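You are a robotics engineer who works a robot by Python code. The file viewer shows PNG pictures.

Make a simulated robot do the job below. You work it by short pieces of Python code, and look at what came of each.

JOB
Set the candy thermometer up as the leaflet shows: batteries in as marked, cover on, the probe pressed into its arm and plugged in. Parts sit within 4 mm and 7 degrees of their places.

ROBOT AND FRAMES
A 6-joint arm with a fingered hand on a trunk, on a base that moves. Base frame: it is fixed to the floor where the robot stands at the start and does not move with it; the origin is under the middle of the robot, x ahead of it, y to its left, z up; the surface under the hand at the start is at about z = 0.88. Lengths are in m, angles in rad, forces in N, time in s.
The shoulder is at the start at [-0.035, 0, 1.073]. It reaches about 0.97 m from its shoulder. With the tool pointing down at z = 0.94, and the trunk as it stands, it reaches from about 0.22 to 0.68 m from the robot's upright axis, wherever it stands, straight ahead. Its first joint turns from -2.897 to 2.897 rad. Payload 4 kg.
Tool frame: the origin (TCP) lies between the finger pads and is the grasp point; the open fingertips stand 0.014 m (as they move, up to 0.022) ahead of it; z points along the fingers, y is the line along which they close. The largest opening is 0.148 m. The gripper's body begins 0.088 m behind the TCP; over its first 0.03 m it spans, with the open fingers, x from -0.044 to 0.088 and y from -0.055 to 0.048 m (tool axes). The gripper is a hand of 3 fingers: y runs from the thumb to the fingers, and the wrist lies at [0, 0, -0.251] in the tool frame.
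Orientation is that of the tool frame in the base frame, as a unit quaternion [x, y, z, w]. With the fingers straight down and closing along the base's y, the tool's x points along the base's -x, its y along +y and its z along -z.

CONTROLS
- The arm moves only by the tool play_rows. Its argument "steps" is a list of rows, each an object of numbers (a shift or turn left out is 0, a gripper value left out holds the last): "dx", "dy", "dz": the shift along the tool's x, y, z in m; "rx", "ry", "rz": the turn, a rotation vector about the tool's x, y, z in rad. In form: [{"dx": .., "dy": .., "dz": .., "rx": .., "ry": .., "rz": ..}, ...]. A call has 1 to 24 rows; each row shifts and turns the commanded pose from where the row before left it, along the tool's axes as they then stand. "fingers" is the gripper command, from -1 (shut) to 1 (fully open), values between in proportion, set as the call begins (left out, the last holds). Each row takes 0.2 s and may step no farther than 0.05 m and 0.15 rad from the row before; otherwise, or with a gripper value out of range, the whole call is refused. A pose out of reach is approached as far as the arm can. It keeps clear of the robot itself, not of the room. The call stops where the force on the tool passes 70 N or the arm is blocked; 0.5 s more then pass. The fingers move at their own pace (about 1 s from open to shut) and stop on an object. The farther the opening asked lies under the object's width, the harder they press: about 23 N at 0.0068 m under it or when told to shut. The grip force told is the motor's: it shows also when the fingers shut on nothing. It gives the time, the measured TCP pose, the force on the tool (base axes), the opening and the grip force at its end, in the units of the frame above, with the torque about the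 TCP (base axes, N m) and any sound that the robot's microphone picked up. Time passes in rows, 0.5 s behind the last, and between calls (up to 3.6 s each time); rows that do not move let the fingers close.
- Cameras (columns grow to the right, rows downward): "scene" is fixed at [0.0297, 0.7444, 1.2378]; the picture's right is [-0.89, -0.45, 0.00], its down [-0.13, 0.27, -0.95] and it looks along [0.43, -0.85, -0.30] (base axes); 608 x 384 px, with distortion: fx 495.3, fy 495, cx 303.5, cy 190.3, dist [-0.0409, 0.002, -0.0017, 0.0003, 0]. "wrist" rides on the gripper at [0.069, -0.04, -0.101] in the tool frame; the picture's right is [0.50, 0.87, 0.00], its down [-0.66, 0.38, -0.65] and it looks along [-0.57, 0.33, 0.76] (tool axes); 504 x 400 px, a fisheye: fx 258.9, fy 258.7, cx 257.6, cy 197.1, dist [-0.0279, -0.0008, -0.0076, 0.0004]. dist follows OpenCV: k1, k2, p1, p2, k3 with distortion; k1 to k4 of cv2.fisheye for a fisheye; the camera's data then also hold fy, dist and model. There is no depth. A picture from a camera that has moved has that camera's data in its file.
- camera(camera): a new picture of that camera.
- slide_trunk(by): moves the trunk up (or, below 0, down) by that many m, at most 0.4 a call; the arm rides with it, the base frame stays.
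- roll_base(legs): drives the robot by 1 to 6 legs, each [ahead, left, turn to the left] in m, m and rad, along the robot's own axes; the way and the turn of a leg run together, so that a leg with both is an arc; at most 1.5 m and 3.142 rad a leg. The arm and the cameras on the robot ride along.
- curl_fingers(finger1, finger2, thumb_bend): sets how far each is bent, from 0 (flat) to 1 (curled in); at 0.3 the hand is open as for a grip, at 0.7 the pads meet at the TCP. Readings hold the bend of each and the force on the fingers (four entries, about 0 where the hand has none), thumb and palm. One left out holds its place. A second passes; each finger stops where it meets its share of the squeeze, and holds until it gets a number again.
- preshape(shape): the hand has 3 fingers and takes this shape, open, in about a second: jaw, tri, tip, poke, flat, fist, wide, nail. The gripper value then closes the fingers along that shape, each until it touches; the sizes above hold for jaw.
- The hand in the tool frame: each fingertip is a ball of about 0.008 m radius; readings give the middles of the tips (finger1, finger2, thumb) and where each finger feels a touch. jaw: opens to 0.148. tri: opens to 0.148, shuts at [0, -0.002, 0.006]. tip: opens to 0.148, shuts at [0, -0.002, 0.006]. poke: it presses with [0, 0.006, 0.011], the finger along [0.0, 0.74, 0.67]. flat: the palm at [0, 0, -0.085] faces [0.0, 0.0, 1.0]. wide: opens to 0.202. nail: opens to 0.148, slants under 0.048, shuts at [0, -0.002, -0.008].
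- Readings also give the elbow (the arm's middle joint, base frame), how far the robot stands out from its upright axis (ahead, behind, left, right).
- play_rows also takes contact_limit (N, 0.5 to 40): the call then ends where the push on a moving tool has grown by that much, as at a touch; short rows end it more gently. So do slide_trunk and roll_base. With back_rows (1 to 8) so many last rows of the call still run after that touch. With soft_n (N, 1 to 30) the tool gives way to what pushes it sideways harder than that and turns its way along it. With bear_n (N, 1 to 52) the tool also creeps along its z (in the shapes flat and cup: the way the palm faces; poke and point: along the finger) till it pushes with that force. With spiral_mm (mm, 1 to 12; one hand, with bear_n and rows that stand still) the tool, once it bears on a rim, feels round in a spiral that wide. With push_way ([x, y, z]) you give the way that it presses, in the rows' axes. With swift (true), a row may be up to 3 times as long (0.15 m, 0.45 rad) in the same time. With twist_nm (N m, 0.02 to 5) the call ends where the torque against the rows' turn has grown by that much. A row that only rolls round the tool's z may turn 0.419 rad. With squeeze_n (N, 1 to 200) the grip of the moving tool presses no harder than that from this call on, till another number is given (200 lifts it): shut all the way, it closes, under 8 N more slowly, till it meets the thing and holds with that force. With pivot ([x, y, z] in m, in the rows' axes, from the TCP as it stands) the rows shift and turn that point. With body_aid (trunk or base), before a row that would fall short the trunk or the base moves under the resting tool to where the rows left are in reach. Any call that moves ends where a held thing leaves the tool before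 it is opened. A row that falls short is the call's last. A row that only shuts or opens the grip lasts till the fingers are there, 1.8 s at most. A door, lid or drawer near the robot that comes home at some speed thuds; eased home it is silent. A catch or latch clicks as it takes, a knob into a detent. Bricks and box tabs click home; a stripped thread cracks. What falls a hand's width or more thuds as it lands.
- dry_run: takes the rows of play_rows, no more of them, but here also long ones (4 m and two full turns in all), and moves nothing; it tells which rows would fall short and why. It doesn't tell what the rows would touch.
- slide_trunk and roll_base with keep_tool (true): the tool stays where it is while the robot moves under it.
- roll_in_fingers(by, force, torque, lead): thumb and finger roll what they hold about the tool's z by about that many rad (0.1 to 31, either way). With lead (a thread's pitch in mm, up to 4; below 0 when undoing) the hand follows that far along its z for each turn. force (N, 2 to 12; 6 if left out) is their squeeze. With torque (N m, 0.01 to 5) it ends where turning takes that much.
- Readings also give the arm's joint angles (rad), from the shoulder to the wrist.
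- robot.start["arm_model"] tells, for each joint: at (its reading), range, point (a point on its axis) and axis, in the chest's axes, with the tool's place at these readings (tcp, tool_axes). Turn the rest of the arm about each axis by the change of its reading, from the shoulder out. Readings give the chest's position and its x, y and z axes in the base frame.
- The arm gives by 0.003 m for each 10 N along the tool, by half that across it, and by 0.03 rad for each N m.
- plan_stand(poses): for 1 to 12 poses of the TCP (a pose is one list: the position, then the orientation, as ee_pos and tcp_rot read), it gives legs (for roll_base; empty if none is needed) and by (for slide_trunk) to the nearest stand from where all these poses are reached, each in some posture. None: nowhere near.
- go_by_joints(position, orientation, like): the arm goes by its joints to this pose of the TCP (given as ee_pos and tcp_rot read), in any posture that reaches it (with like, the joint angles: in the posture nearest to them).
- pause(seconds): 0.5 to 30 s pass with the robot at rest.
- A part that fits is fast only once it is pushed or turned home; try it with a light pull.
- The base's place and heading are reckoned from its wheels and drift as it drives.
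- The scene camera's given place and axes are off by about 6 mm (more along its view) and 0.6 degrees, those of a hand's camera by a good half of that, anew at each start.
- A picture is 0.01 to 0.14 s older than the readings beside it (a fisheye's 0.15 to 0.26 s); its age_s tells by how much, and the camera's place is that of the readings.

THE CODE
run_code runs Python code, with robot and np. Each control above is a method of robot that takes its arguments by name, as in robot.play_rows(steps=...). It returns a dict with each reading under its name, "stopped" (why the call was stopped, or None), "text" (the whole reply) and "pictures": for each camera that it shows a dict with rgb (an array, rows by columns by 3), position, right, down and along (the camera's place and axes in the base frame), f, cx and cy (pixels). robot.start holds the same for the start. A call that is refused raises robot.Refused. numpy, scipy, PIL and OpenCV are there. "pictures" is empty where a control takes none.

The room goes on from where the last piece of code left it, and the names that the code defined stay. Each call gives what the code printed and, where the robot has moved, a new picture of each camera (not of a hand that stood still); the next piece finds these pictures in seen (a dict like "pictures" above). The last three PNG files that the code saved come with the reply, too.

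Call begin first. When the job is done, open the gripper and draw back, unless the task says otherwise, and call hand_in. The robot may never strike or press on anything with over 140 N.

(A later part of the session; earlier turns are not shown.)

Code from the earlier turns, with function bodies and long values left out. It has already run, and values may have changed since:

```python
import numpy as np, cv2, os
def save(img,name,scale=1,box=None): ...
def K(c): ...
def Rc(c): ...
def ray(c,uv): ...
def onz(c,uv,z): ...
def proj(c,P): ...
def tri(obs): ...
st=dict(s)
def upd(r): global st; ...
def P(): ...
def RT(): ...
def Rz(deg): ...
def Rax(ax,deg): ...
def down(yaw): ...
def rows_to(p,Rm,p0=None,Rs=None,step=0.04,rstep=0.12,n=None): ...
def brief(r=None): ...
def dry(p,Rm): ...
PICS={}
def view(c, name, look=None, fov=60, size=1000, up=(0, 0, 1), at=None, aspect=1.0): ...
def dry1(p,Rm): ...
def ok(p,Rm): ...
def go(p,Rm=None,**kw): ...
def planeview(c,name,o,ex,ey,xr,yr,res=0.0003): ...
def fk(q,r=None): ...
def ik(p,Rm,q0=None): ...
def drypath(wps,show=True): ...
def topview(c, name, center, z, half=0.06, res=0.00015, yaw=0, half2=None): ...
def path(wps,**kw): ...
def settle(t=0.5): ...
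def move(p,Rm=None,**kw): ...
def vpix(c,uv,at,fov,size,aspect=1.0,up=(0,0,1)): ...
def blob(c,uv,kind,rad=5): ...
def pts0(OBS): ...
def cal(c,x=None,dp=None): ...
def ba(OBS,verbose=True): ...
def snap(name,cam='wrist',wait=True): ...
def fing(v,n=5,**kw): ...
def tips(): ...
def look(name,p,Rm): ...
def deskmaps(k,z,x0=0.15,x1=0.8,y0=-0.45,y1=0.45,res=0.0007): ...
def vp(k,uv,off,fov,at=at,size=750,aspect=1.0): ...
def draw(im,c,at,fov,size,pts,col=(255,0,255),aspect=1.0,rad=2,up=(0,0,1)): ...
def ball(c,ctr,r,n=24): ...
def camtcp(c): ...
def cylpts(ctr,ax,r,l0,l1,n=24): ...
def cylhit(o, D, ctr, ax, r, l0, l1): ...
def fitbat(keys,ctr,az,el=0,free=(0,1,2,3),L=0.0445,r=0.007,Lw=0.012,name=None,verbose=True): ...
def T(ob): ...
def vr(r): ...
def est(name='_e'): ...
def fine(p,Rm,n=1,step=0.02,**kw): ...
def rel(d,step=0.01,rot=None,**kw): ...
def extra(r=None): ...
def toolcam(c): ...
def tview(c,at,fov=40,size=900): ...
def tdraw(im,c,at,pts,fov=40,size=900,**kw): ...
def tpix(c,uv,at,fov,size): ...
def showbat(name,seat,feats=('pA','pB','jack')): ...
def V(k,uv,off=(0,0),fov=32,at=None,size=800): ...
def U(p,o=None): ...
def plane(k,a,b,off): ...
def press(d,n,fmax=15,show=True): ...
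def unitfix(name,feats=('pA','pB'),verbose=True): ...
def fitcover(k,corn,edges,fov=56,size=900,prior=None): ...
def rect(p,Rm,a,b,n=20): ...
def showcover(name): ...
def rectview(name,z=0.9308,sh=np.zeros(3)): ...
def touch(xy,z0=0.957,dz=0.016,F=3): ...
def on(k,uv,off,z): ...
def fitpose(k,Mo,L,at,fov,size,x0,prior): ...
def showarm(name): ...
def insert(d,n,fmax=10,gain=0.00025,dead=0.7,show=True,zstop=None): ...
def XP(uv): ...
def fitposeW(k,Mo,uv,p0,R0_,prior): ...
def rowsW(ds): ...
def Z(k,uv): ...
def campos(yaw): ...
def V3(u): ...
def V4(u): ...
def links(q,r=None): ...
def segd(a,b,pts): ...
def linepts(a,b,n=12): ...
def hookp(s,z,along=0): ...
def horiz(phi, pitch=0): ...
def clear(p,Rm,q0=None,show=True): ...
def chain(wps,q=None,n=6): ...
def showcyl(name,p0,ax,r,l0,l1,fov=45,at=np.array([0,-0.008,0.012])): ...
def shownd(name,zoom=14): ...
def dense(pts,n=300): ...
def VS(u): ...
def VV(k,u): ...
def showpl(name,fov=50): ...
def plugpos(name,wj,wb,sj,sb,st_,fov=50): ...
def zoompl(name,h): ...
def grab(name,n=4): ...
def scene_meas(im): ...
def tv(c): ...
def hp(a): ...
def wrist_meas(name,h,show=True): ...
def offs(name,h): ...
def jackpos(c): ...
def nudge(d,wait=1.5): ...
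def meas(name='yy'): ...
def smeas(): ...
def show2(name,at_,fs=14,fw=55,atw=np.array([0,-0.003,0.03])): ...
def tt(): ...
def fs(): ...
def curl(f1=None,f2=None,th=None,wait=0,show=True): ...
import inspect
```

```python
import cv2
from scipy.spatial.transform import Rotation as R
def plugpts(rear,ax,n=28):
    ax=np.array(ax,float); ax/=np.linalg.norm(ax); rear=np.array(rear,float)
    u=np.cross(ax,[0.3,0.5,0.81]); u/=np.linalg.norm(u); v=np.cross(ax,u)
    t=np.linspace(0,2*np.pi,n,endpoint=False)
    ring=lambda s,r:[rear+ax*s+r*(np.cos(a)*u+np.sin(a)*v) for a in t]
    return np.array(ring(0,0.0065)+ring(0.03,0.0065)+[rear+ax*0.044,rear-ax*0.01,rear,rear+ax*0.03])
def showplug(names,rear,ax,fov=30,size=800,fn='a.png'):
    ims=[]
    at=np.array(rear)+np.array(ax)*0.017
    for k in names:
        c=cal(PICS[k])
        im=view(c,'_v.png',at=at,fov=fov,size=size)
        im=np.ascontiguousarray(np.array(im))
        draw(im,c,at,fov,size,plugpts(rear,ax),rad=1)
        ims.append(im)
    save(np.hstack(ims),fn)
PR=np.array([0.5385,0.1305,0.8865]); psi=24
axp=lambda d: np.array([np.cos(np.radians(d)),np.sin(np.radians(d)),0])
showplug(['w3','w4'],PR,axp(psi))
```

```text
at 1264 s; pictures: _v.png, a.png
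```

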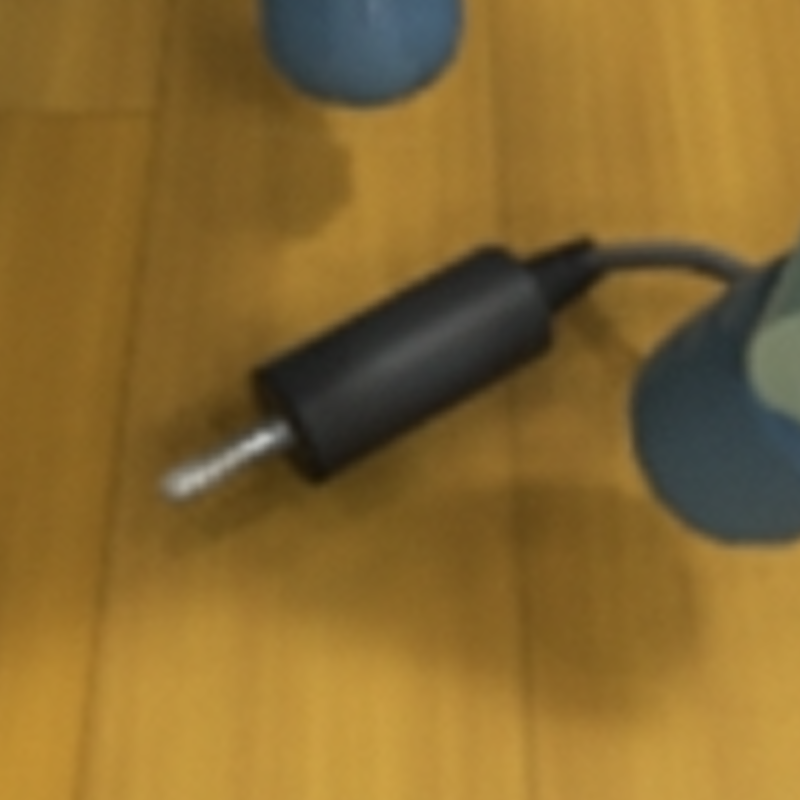

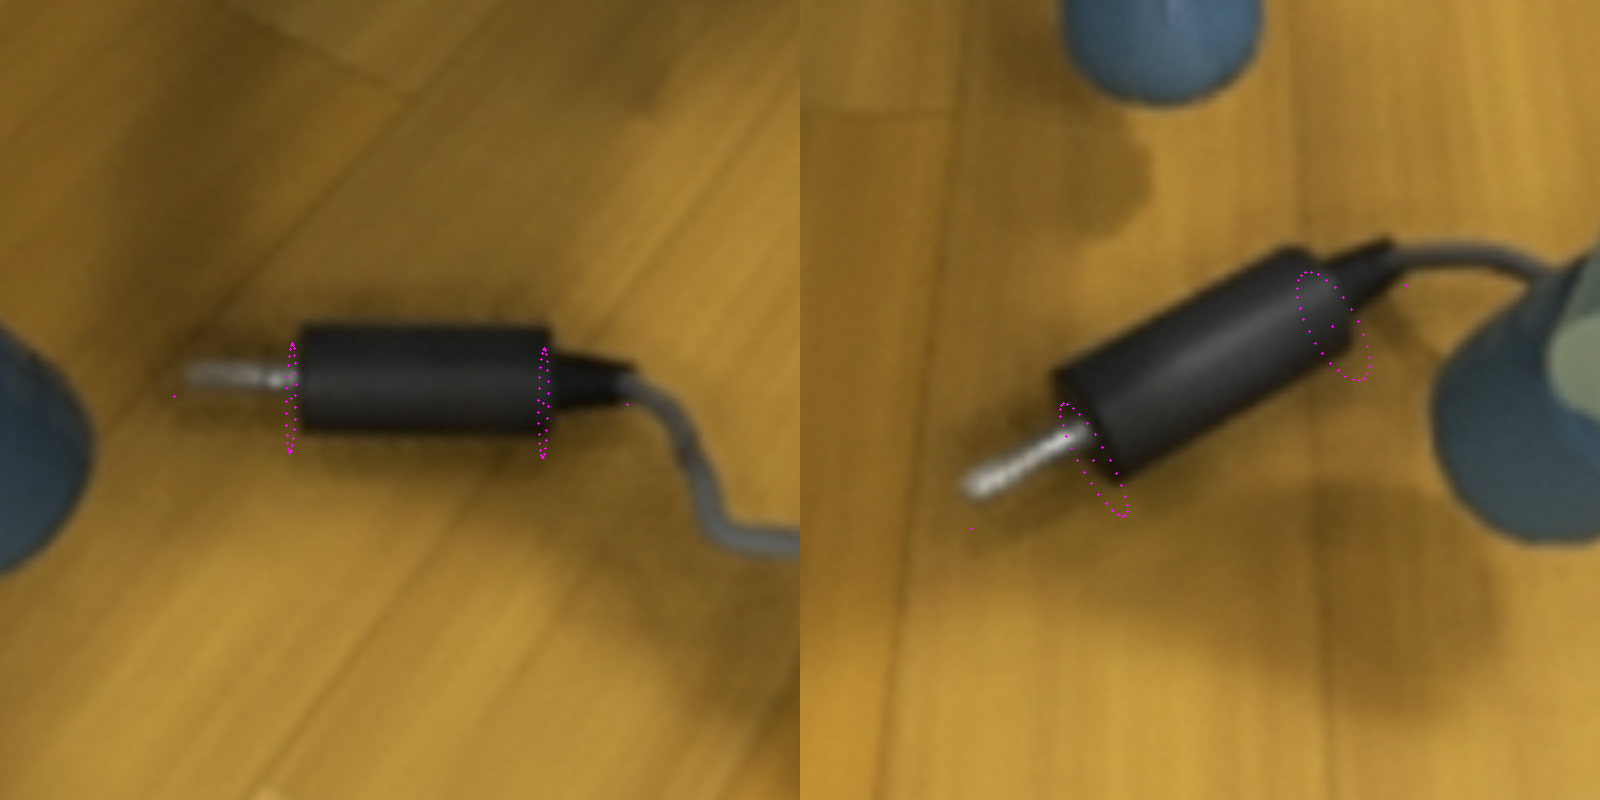

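```python
at=PR+axp(psi)*0.017
def bp(k,uv,z=0.8865,fov=30,size=800):
    c=cal(PICS[k]); return onz(c,vpix(c,uv,at,fov,size),z)
try:
    for k,pts in [('w3',[(185,374),(300,378),(551,380),(635,383)]),('w4',[(163,491),(286,428),(520,298),(598,256)])]:
        q=np.array([bp(k,u) for u in pts]); print(k,q.round(4), np.degrees(np.arctan2(*(q[0]-q[3])[[1,0]])), np.linalg.norm(np.diff(q,axis=0),axis=1))
except Exception as e:
    print(e, vpix(cal(PICS['w3']),(185,374),at,30,800))
```

```text
w3 [[0.579  0.1451 0.8865]
 [0.5662 0.1397 0.8865]
 [0.5388 0.1271 0.8865]
 [0.5296 0.1232 0.8865]] 23.90563456582223 [0.0139 0.0302 0.0101]
w4 [[0.5792 0.1441 0.8865]
 [0.5661 0.1388 0.8865]
 [0.539  0.1266 0.8865]
 [0.5293 0.1224 0.8865]] 23.60531076621733 [0.0141 0.0298 0.0106]
at 1264 s; pictures: none, as the robot has not moved
```

```python
PR=np.array([0.5389,0.1267,0.8865]); psi=23.8
curl(f2=0.61,th=0.61,wait=0.5)
tcp=PR+axp(psi)*(0.007+0.00835); tcp[2]=0.902
fine(tcp,down(psi-150),n=2)
rel([0,0,-0.009],step=0.001,contact_limit=3); fs()
print(est())
snap('w5'); showplug(['w5'],PR,axp(psi),fov=40)
```

```text
bend [0.42, 0.61, 0.61] ff [0.0, 0.0, 0.1, 0.0, 0.1, 0.1] tips [[52.1, 30.0, 6.2], [-21.7, 11.9, 6.5], [0.7, -25.3, 5.8]] rho [60.1 24.7 25.3]
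est [0.5546 0.1327 0.9028] err [ 0.0016 -0.0002  0.0008] rot err deg [ 0.19  0.25 -0.33] F [0.3, -0.9, -0.2]
t 1270.4 p [0.5553 0.1304 0.8954] z [-0.003  0.005 -1.   ] y [ 0.804 -0.595 -0.005] F [0.4, -0.4, 0.5] M [0.0, -0.02, 0.0] w 0.0605 g 0.1 stop None
bend [0.42, 0.6, 0.61] ff [0.1, 0.2, 0.1, 0.0, 0.1, 0.0] tips [[52.1, 30.0, 6.2], [-21.5, 13.4, 6.9], [0.7, -25.3, 5.8]] rho [60.1 25.3 25.3]
(array([0.5558, 0.1319, 0.895 ]), array([[ 0.5951,  0.8036, -0.0037],
       [ 0.8037, -0.5951,  0.0033],
       [ 0.0005, -0.0049, -1.    ]]))
at 1271 s; pictures: scene, wrist, _v.png, a.png
```

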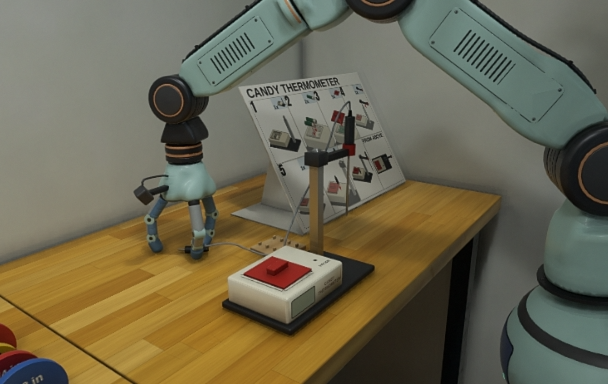

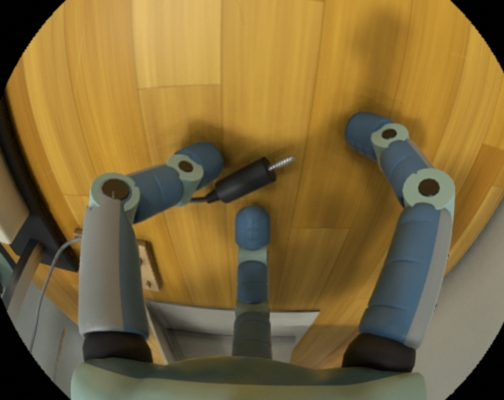

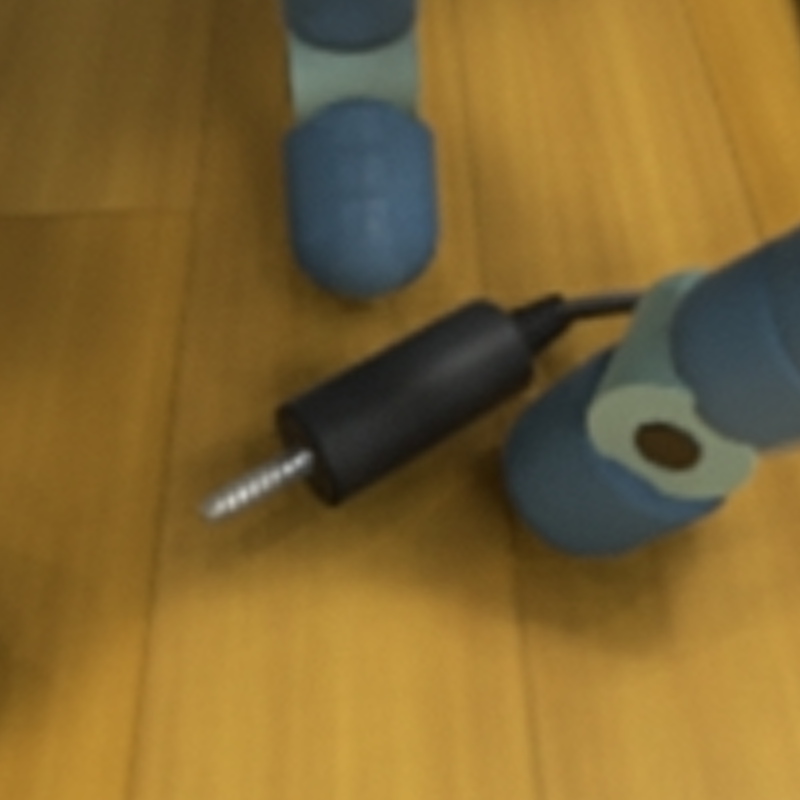

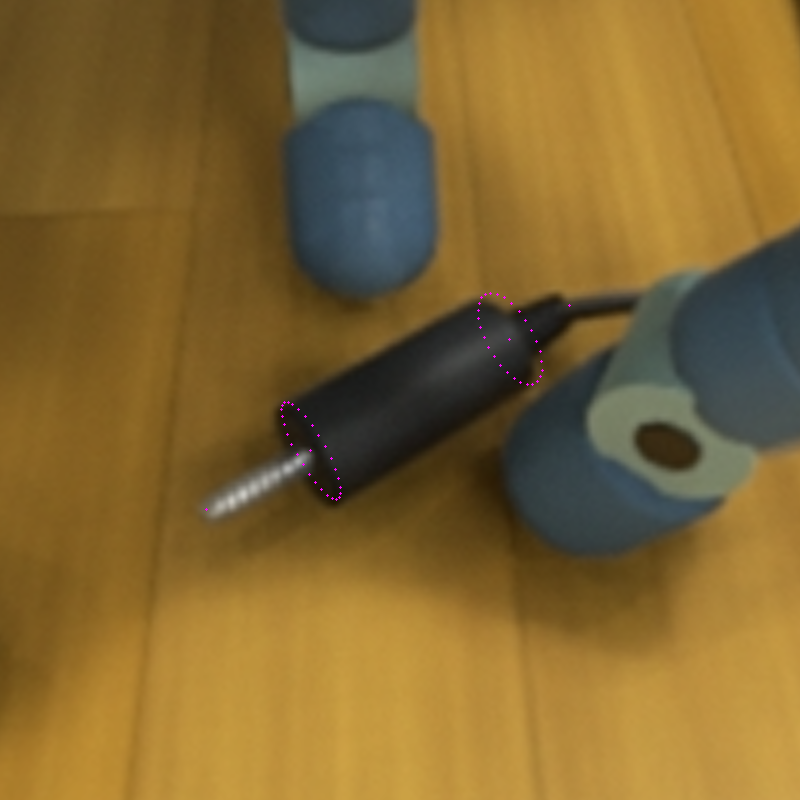

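```python
upd(robot.play_rows(steps=[{}],squeeze_n=5))
curl(f2=0.64,th=0.64,wait=0.5)
curl(f2=0.68,th=0.68,wait=1.0)
print(st['text'])
def ztool(name,at=(-0.005,-0.003,0.012),fov=45,size=900,fn='a.png',scene=True):
    c=snap(name); c=PICS[name]
    im=np.array(tview(c,np.array(at),fov=fov,size=size))
    if scene:
        snap(name+'s','scene',wait=False)
        im2=np.array(view(PICS[name+'s'],'_v.png',at=P()+RT()@np.array(at),fov=12,size=size))
        im=np.hstack([im,im2])
    save(im,fn)
ztool('w6')
```

```text
bend [0.42, 0.62, 0.64] ff [0.0, 2.6, 0.0, 0.0, 0.0, 0.0] tips [[52.1, 30.0, 6.2], [-20.1, 11.6, 6.8], [0.0, -19.5, 6.2]] rho [60.1 23.2 19.5]
bend [0.42, 0.63, 0.68] ff [0.1, 0.0, 0.0, 0.0, 0.2, 0.1] tips [[52.1, 30.0, 6.2], [-19.0, 11.0, 6.0], [-0.2, -11.2, 6.0]] rho [60.1 22.  11.2]
time: 1275.5
ee_pos: [0.556, 0.1302, 0.895]
tcp_rot: [0.893, 0.45, -0.001, -0.003]
ft_force: [-0.7, 0.2, 0.5]
mean force: [-0.26, -0.16, 0.41]
moment: [-0.03, 0.0, 0.02]
gripper_width: 0.0518
grip_force: 0.3
shape: fingers
bend: [0.42, 0.63, 0.68]
finger forces: [0.1, 0.0, 0.0, 0.0, 0.2, 0.1]
fingertips: [[0.0521, 0.03, 0.0062], [-0.019, 0.011, 0.006], [-0.0002, -0.0112, 0.006]]
joint angles: [-0.225, 0.641, 0.0, 1.349, -0.04, 0.991, 0.881]
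elbow: [0.2564, 0.0571, 1.3036]
trunk travel left (down, up): [-0.225, 0.092]
robot x, y, heading: [-0.0025, 0.0015, -0.001]
stands out: [0.634, 0.302, 0.353, 0.26]
chest position: [-0.0645, 0.0009, 1.0782]
chest axes: [[0.9857, 0.0, -0.1686], [0.0, 1.0, 0.0], [0.1686, 0.0, 0.9857]]
at 1276 s; pictures: scene, wrist, _v.png, a.png
```

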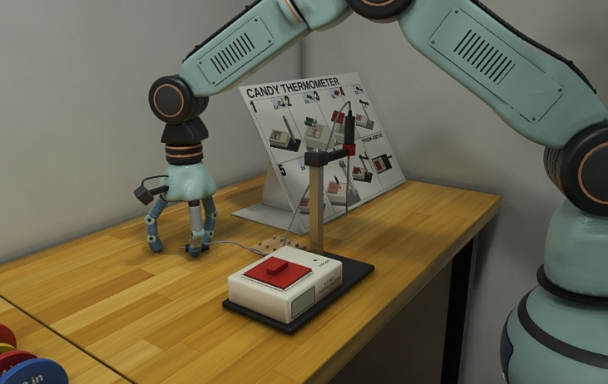

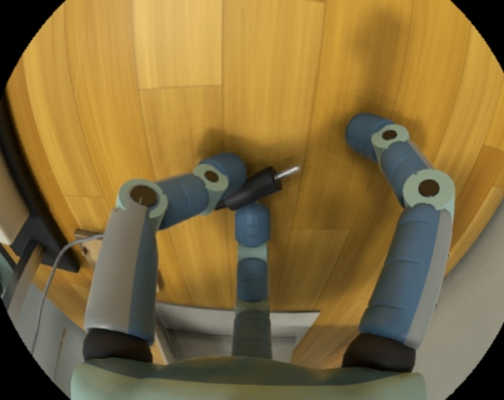

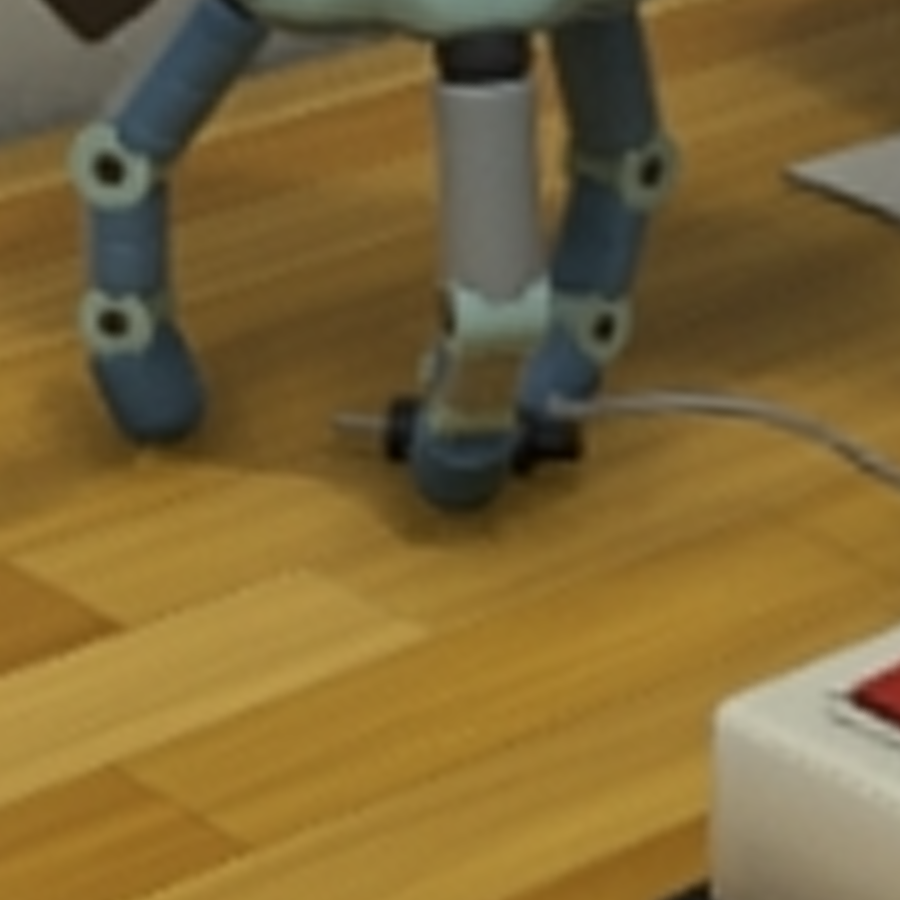

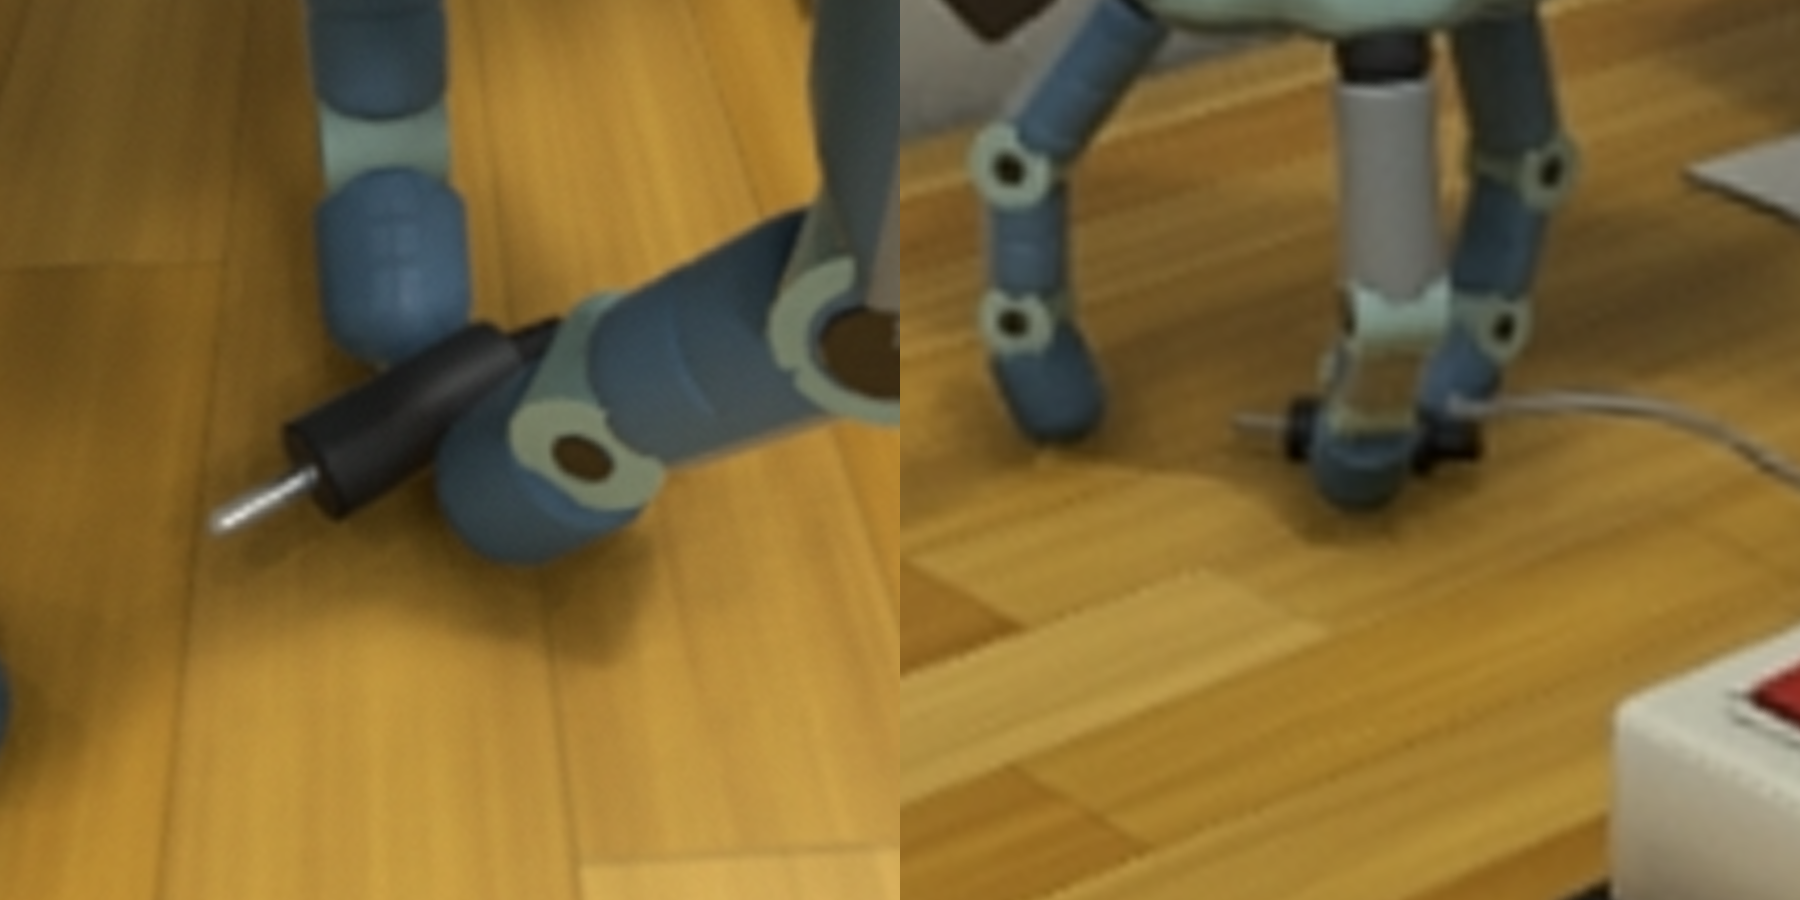

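```python
curl(f2=0.67,wait=1.0)
print(st['mean force'])
ztool('w6')
```

```text
bend [0.42, 0.63, 0.67] ff [0.1, 3.6, 0.0, 0.1, 0.6, 0.0] tips [[52.1, 30.0, 6.2], [-16.1, 9.9, 7.4], [-0.2, -11.2, 6.0]] rho [60.1 18.9 11.2]
[0.36, -1.05, 2.57]
at 1279 s; pictures: scene, wrist, _v.png, a.png
```

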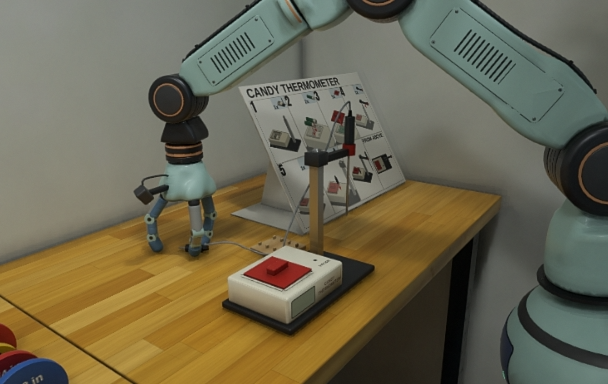

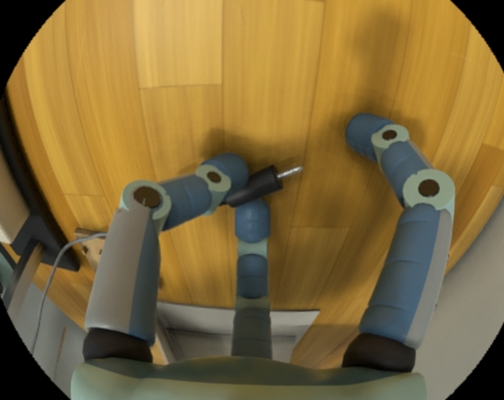

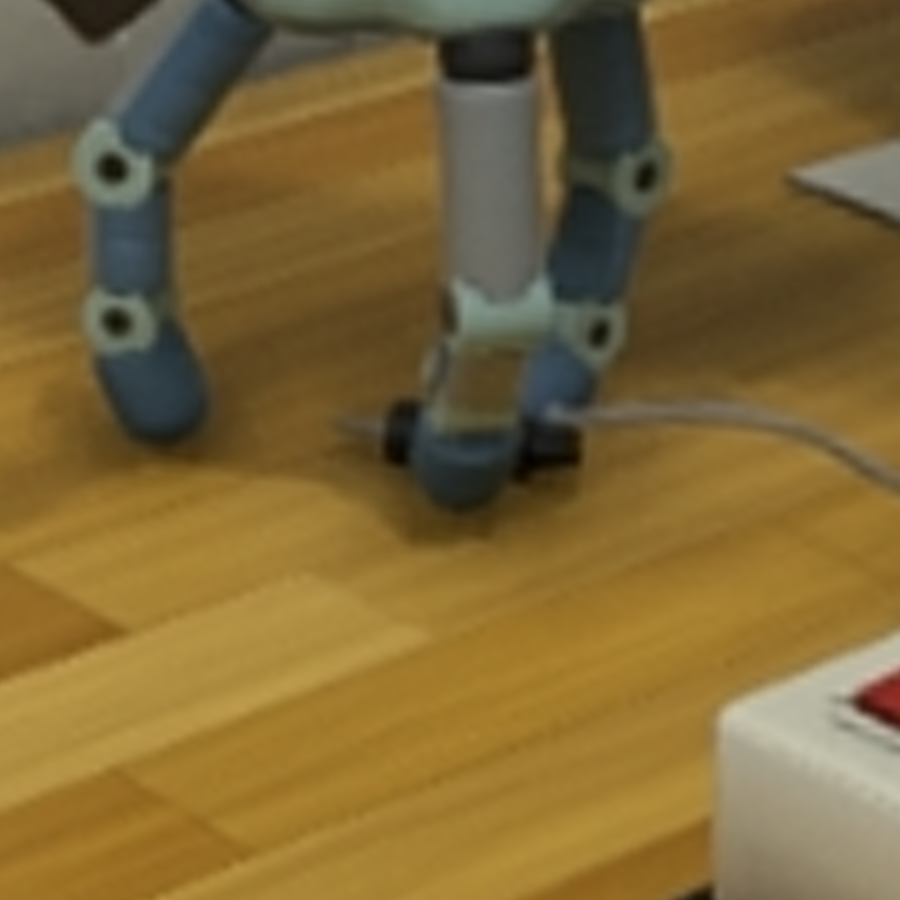

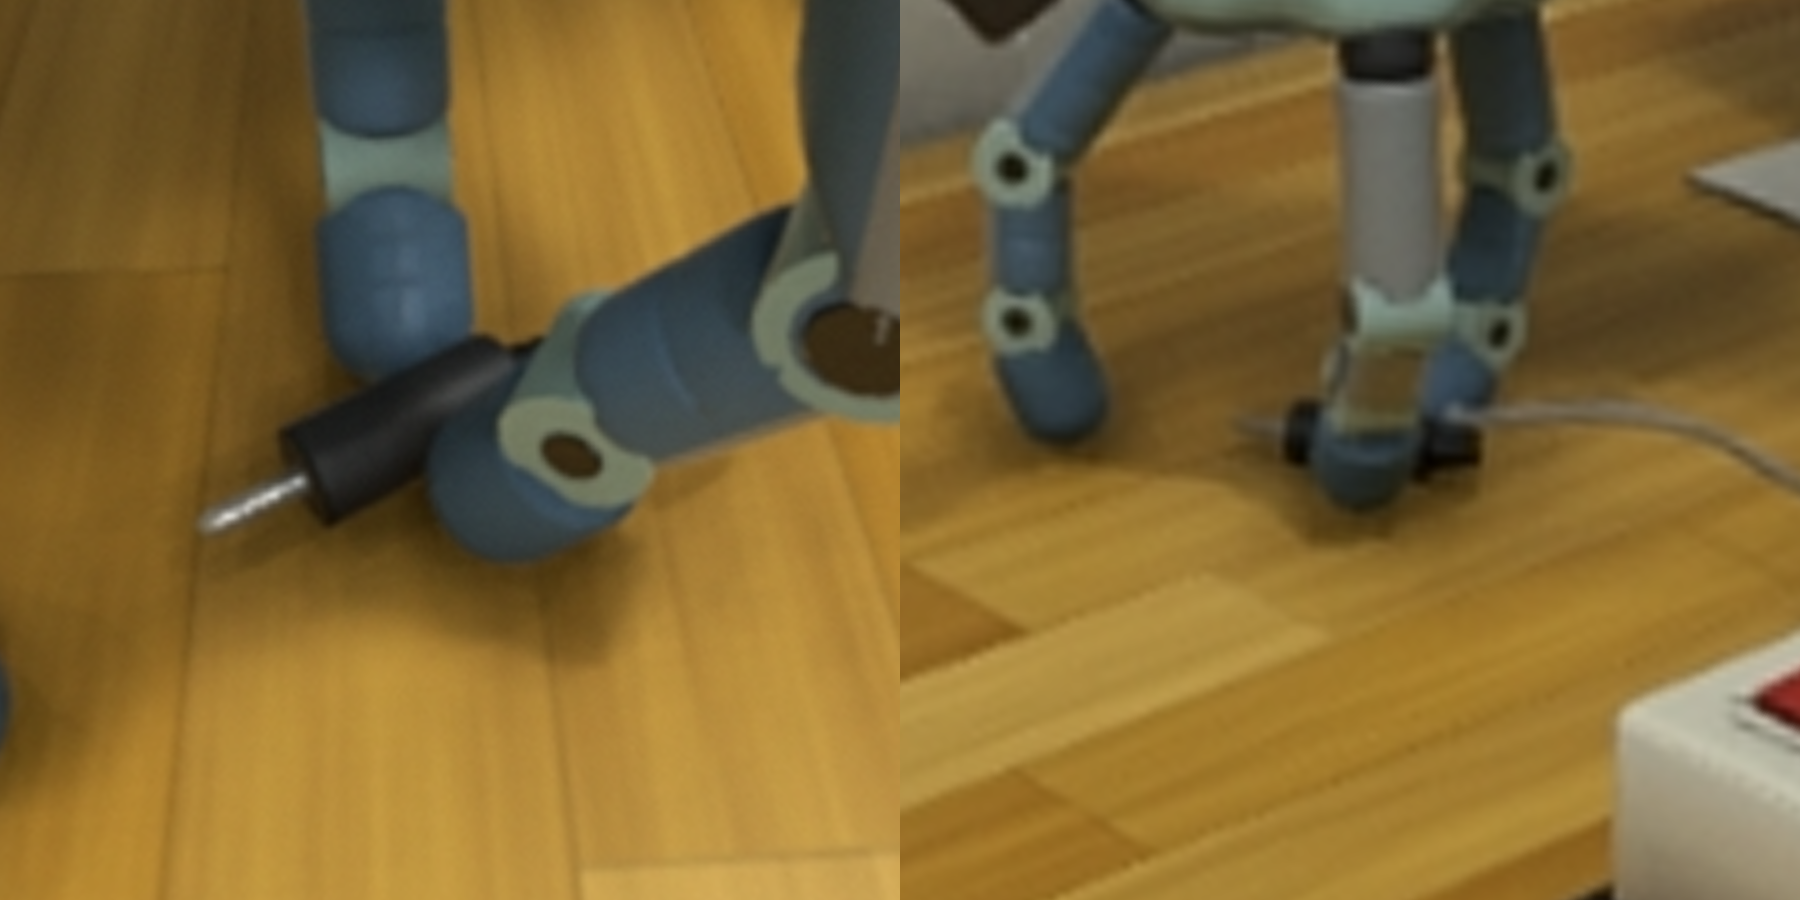

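```python
rel([0,0,0.0015],step=0.001); settle(1); fs()
curl(f2=0.68,th=0.685,wait=1.0)
print(st['mean force'],P())
ztool('w6')
```

```text
t 1279.7 p [0.5558 0.1311 0.8964] z [-0.004  0.003 -1.   ] y [ 0.804 -0.595 -0.004] F [-0.8, -0.2, 3.5] M [-0.05, 0.02, 0.0] w 0.0513 g 2.3 stop None
bend [0.42, 0.64, 0.68] ff [0.1, 3.8, 0.0, 0.0, 1.2, 0.0] tips [[52.1, 30.0, 6.2], [-16.1, 9.9, 7.4], [0.7, -11.3, 5.6]] rho [60.1 18.9 11.3]
bend [0.42, 0.64, 0.67] ff [0.0, 4.3, 0.0, 0.0, 0.8, 0.0] tips [[52.1, 30.0, 6.2], [-15.4, 8.9, 8.0], [-0.4, -13.3, 6.4]] rho [60.1 17.8 13.3]
[-0.04, -0.87, 3.76] [0.5543 0.1297 0.896 ]
at 1284 s; pictures: scene, wrist, _v.png, a.png
```

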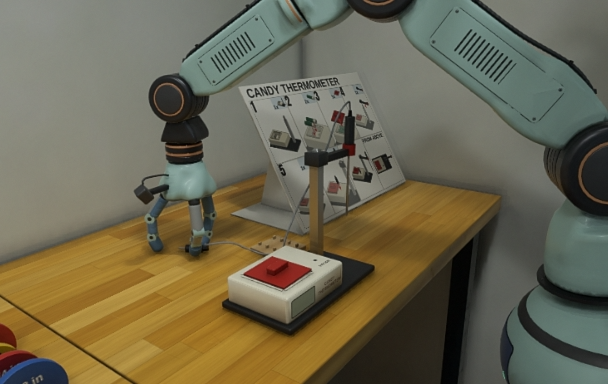

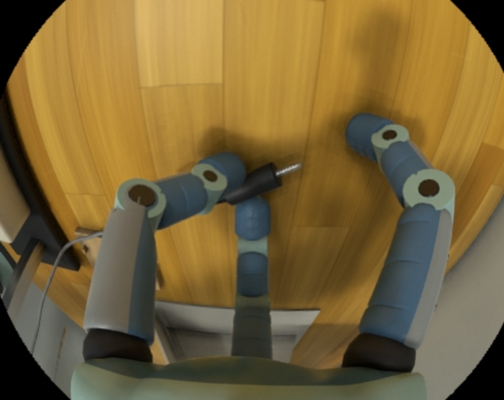

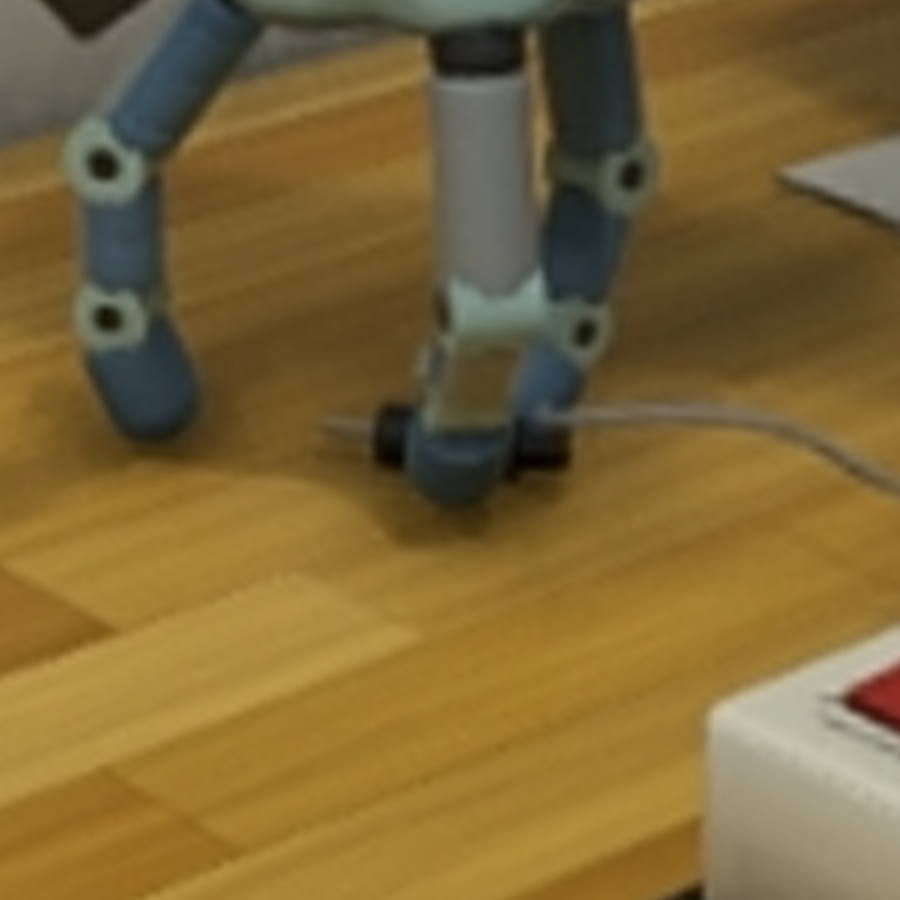

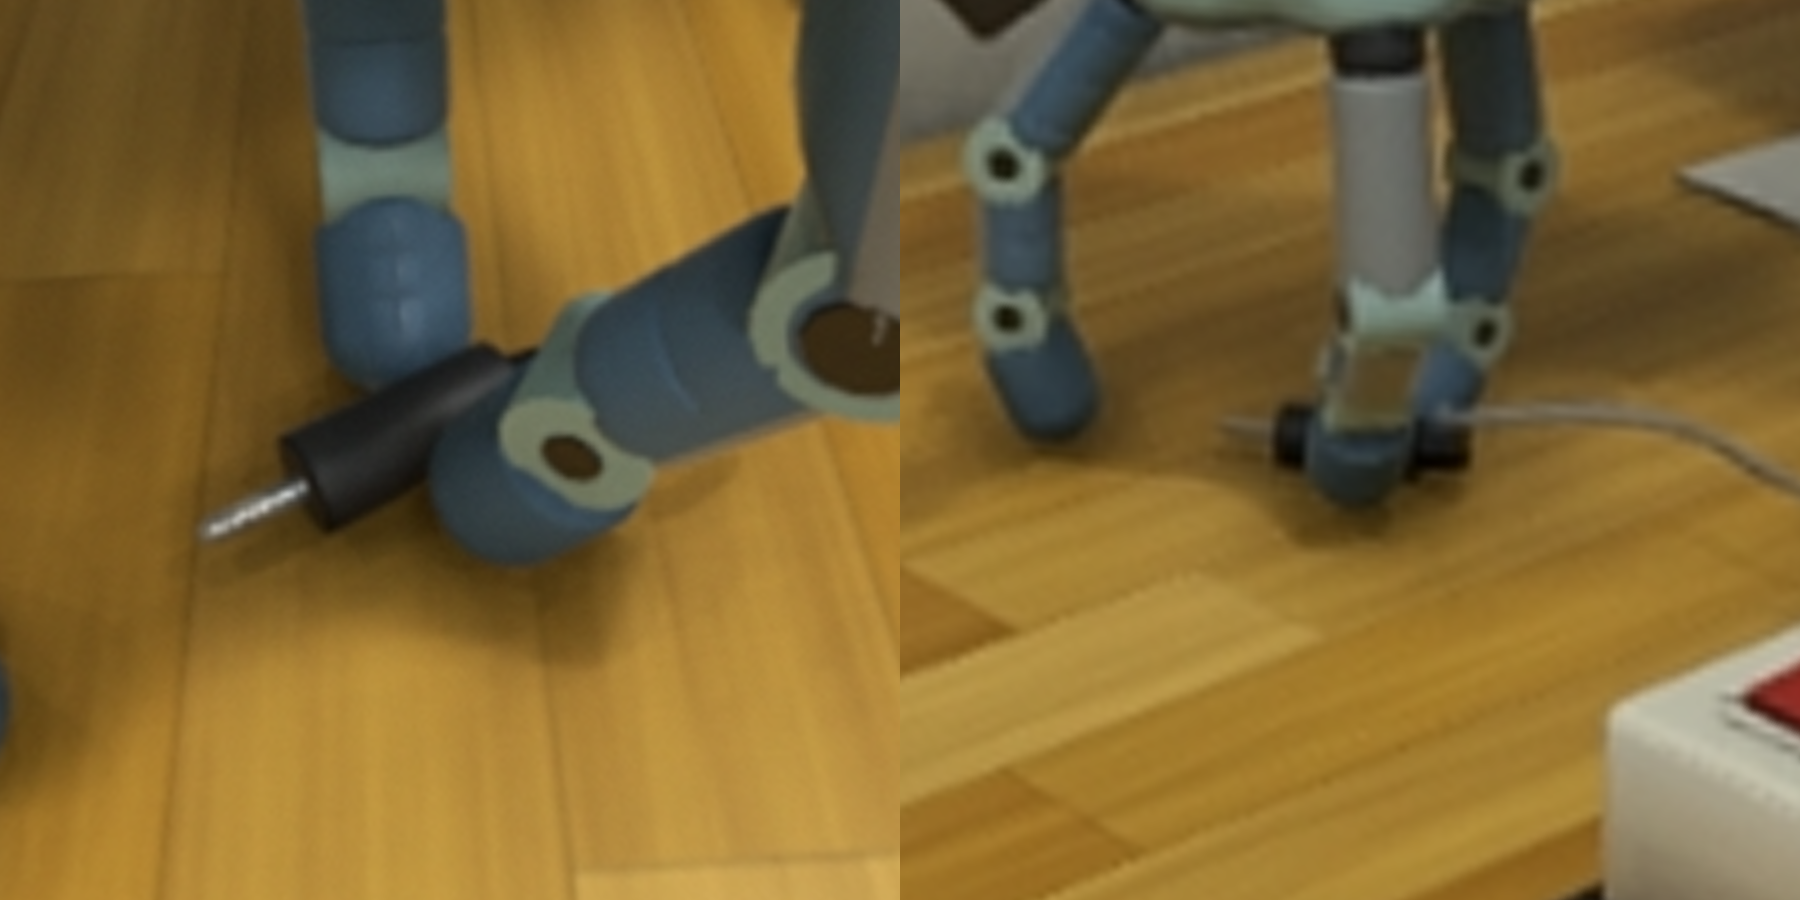

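```python
for i in range(3):
    rel([0,0,0.0013],step=0.0013); settle(0.5); fs(); print(st['mean force'])
ztool('w6')
```

```text
t 1284.8 p [0.5536 0.1322 0.8975] z [-0.004  0.003 -1.   ] y [ 0.804 -0.595 -0.004] F [0.6, -0.3, 0.9] M [0.01, -0.03, 0.0] w 0.0514 g 1.6 stop None
bend [0.42, 0.63, 0.67] ff [0.0, 0.9, 0.0, 0.1, 0.5, 0.0] tips [[52.1, 30.0, 6.2], [-16.2, 9.1, 8.3], [-0.2, -13.8, 5.8]] rho [60.1 18.6 13.8]
[0.21, -0.1, 1.04]
t 1286.1 p [0.5549 0.1315 0.8984] z [-0.004  0.004 -1.   ] y [ 0.804 -0.595 -0.006] F [-0.1, 0.1, -0.1] M [-0.01, -0.03, 0.0] w 0.0518 g 0.8 stop None
bend [0.42, 0.63, 0.67] ff [0.1, 0.8, 0.0, 0.1, 0.5, 0.0] tips [[52.1, 30.0, 6.2], [-16.5, 8.4, 8.5], [1.1, -12.5, 5.2]] rho [60.1 18.5 12.5]
[-0.18, -0.16, 0.03]
t 1287.0 p [0.5548 0.1326 0.899 ] z [-0.004  0.004 -1.   ] y [ 0.804 -0.595 -0.006] F [-1.2, -0.5, 0.4] M [0.03, 0.01, -0.01] w 0.0524 g 0.1 stop None
bend [0.42, 0.63, 0.67] ff [0.0, 0.6, 0.0, 0.0, 0.7, 0.1] tips [[52.1, 30.0, 6.2], [-16.5, 8.4, 8.5], [1.1, -12.5, 5.2]] rho [60.1 18.5 12.5]
[0.4, 0.39, -0.16]
at 1288 s; pictures: scene, wrist, _v.png, a.png
```

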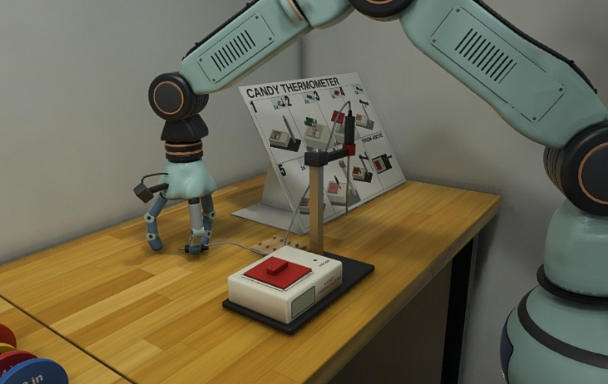

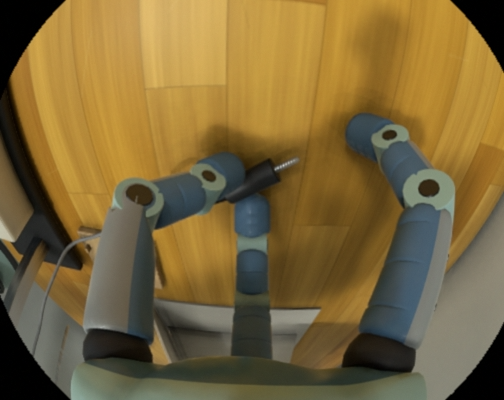

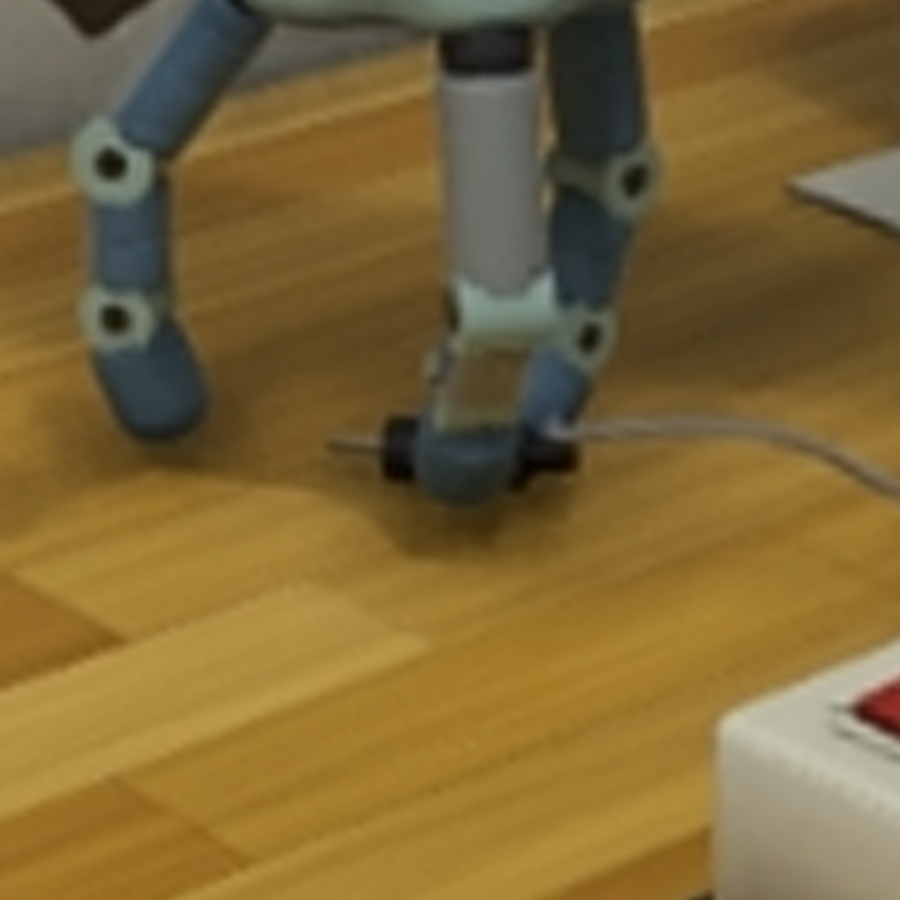

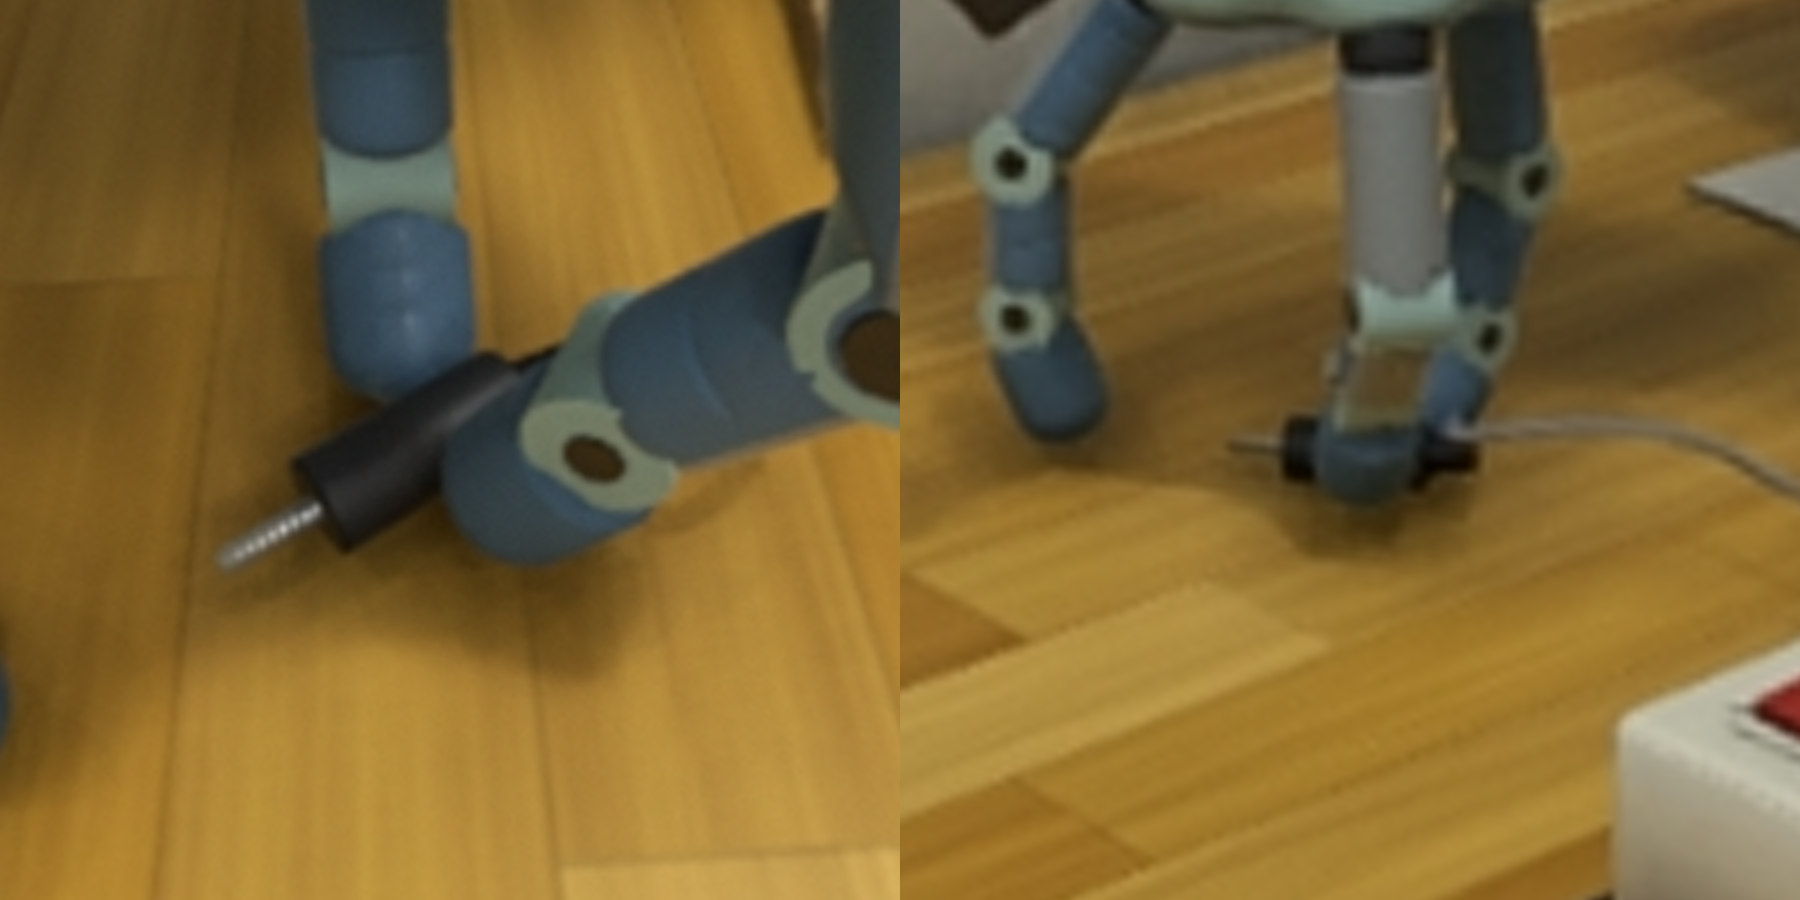

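```python
rel([0,0,0.010],step=0.001); settle(1); fs()
ztool('w7')
```

```text
t 1290.5 p [0.5535 0.1322 0.9084] z [-0.004  0.004 -1.   ] y [ 0.804 -0.595 -0.006] F [0.5, -0.8, -0.1] M [-0.03, -0.03, 0.05] w 0.0515 g 0.1 stop stopped in row 11: the held thing left the tool; the commanded pose is now the measured one
bend [0.42, 0.64, 0.68] ff [0.0, 0.1, 0.0, 0.1, 0.0, 0.0] tips [[52.1, 30.0, 6.2], [-14.5, 8.1, 7.8], [-0.8, -12.2, 5.6]] rho [60.1 16.6 12.2]
at 1292 s; pictures: scene, wrist, _v.png, a.png
```

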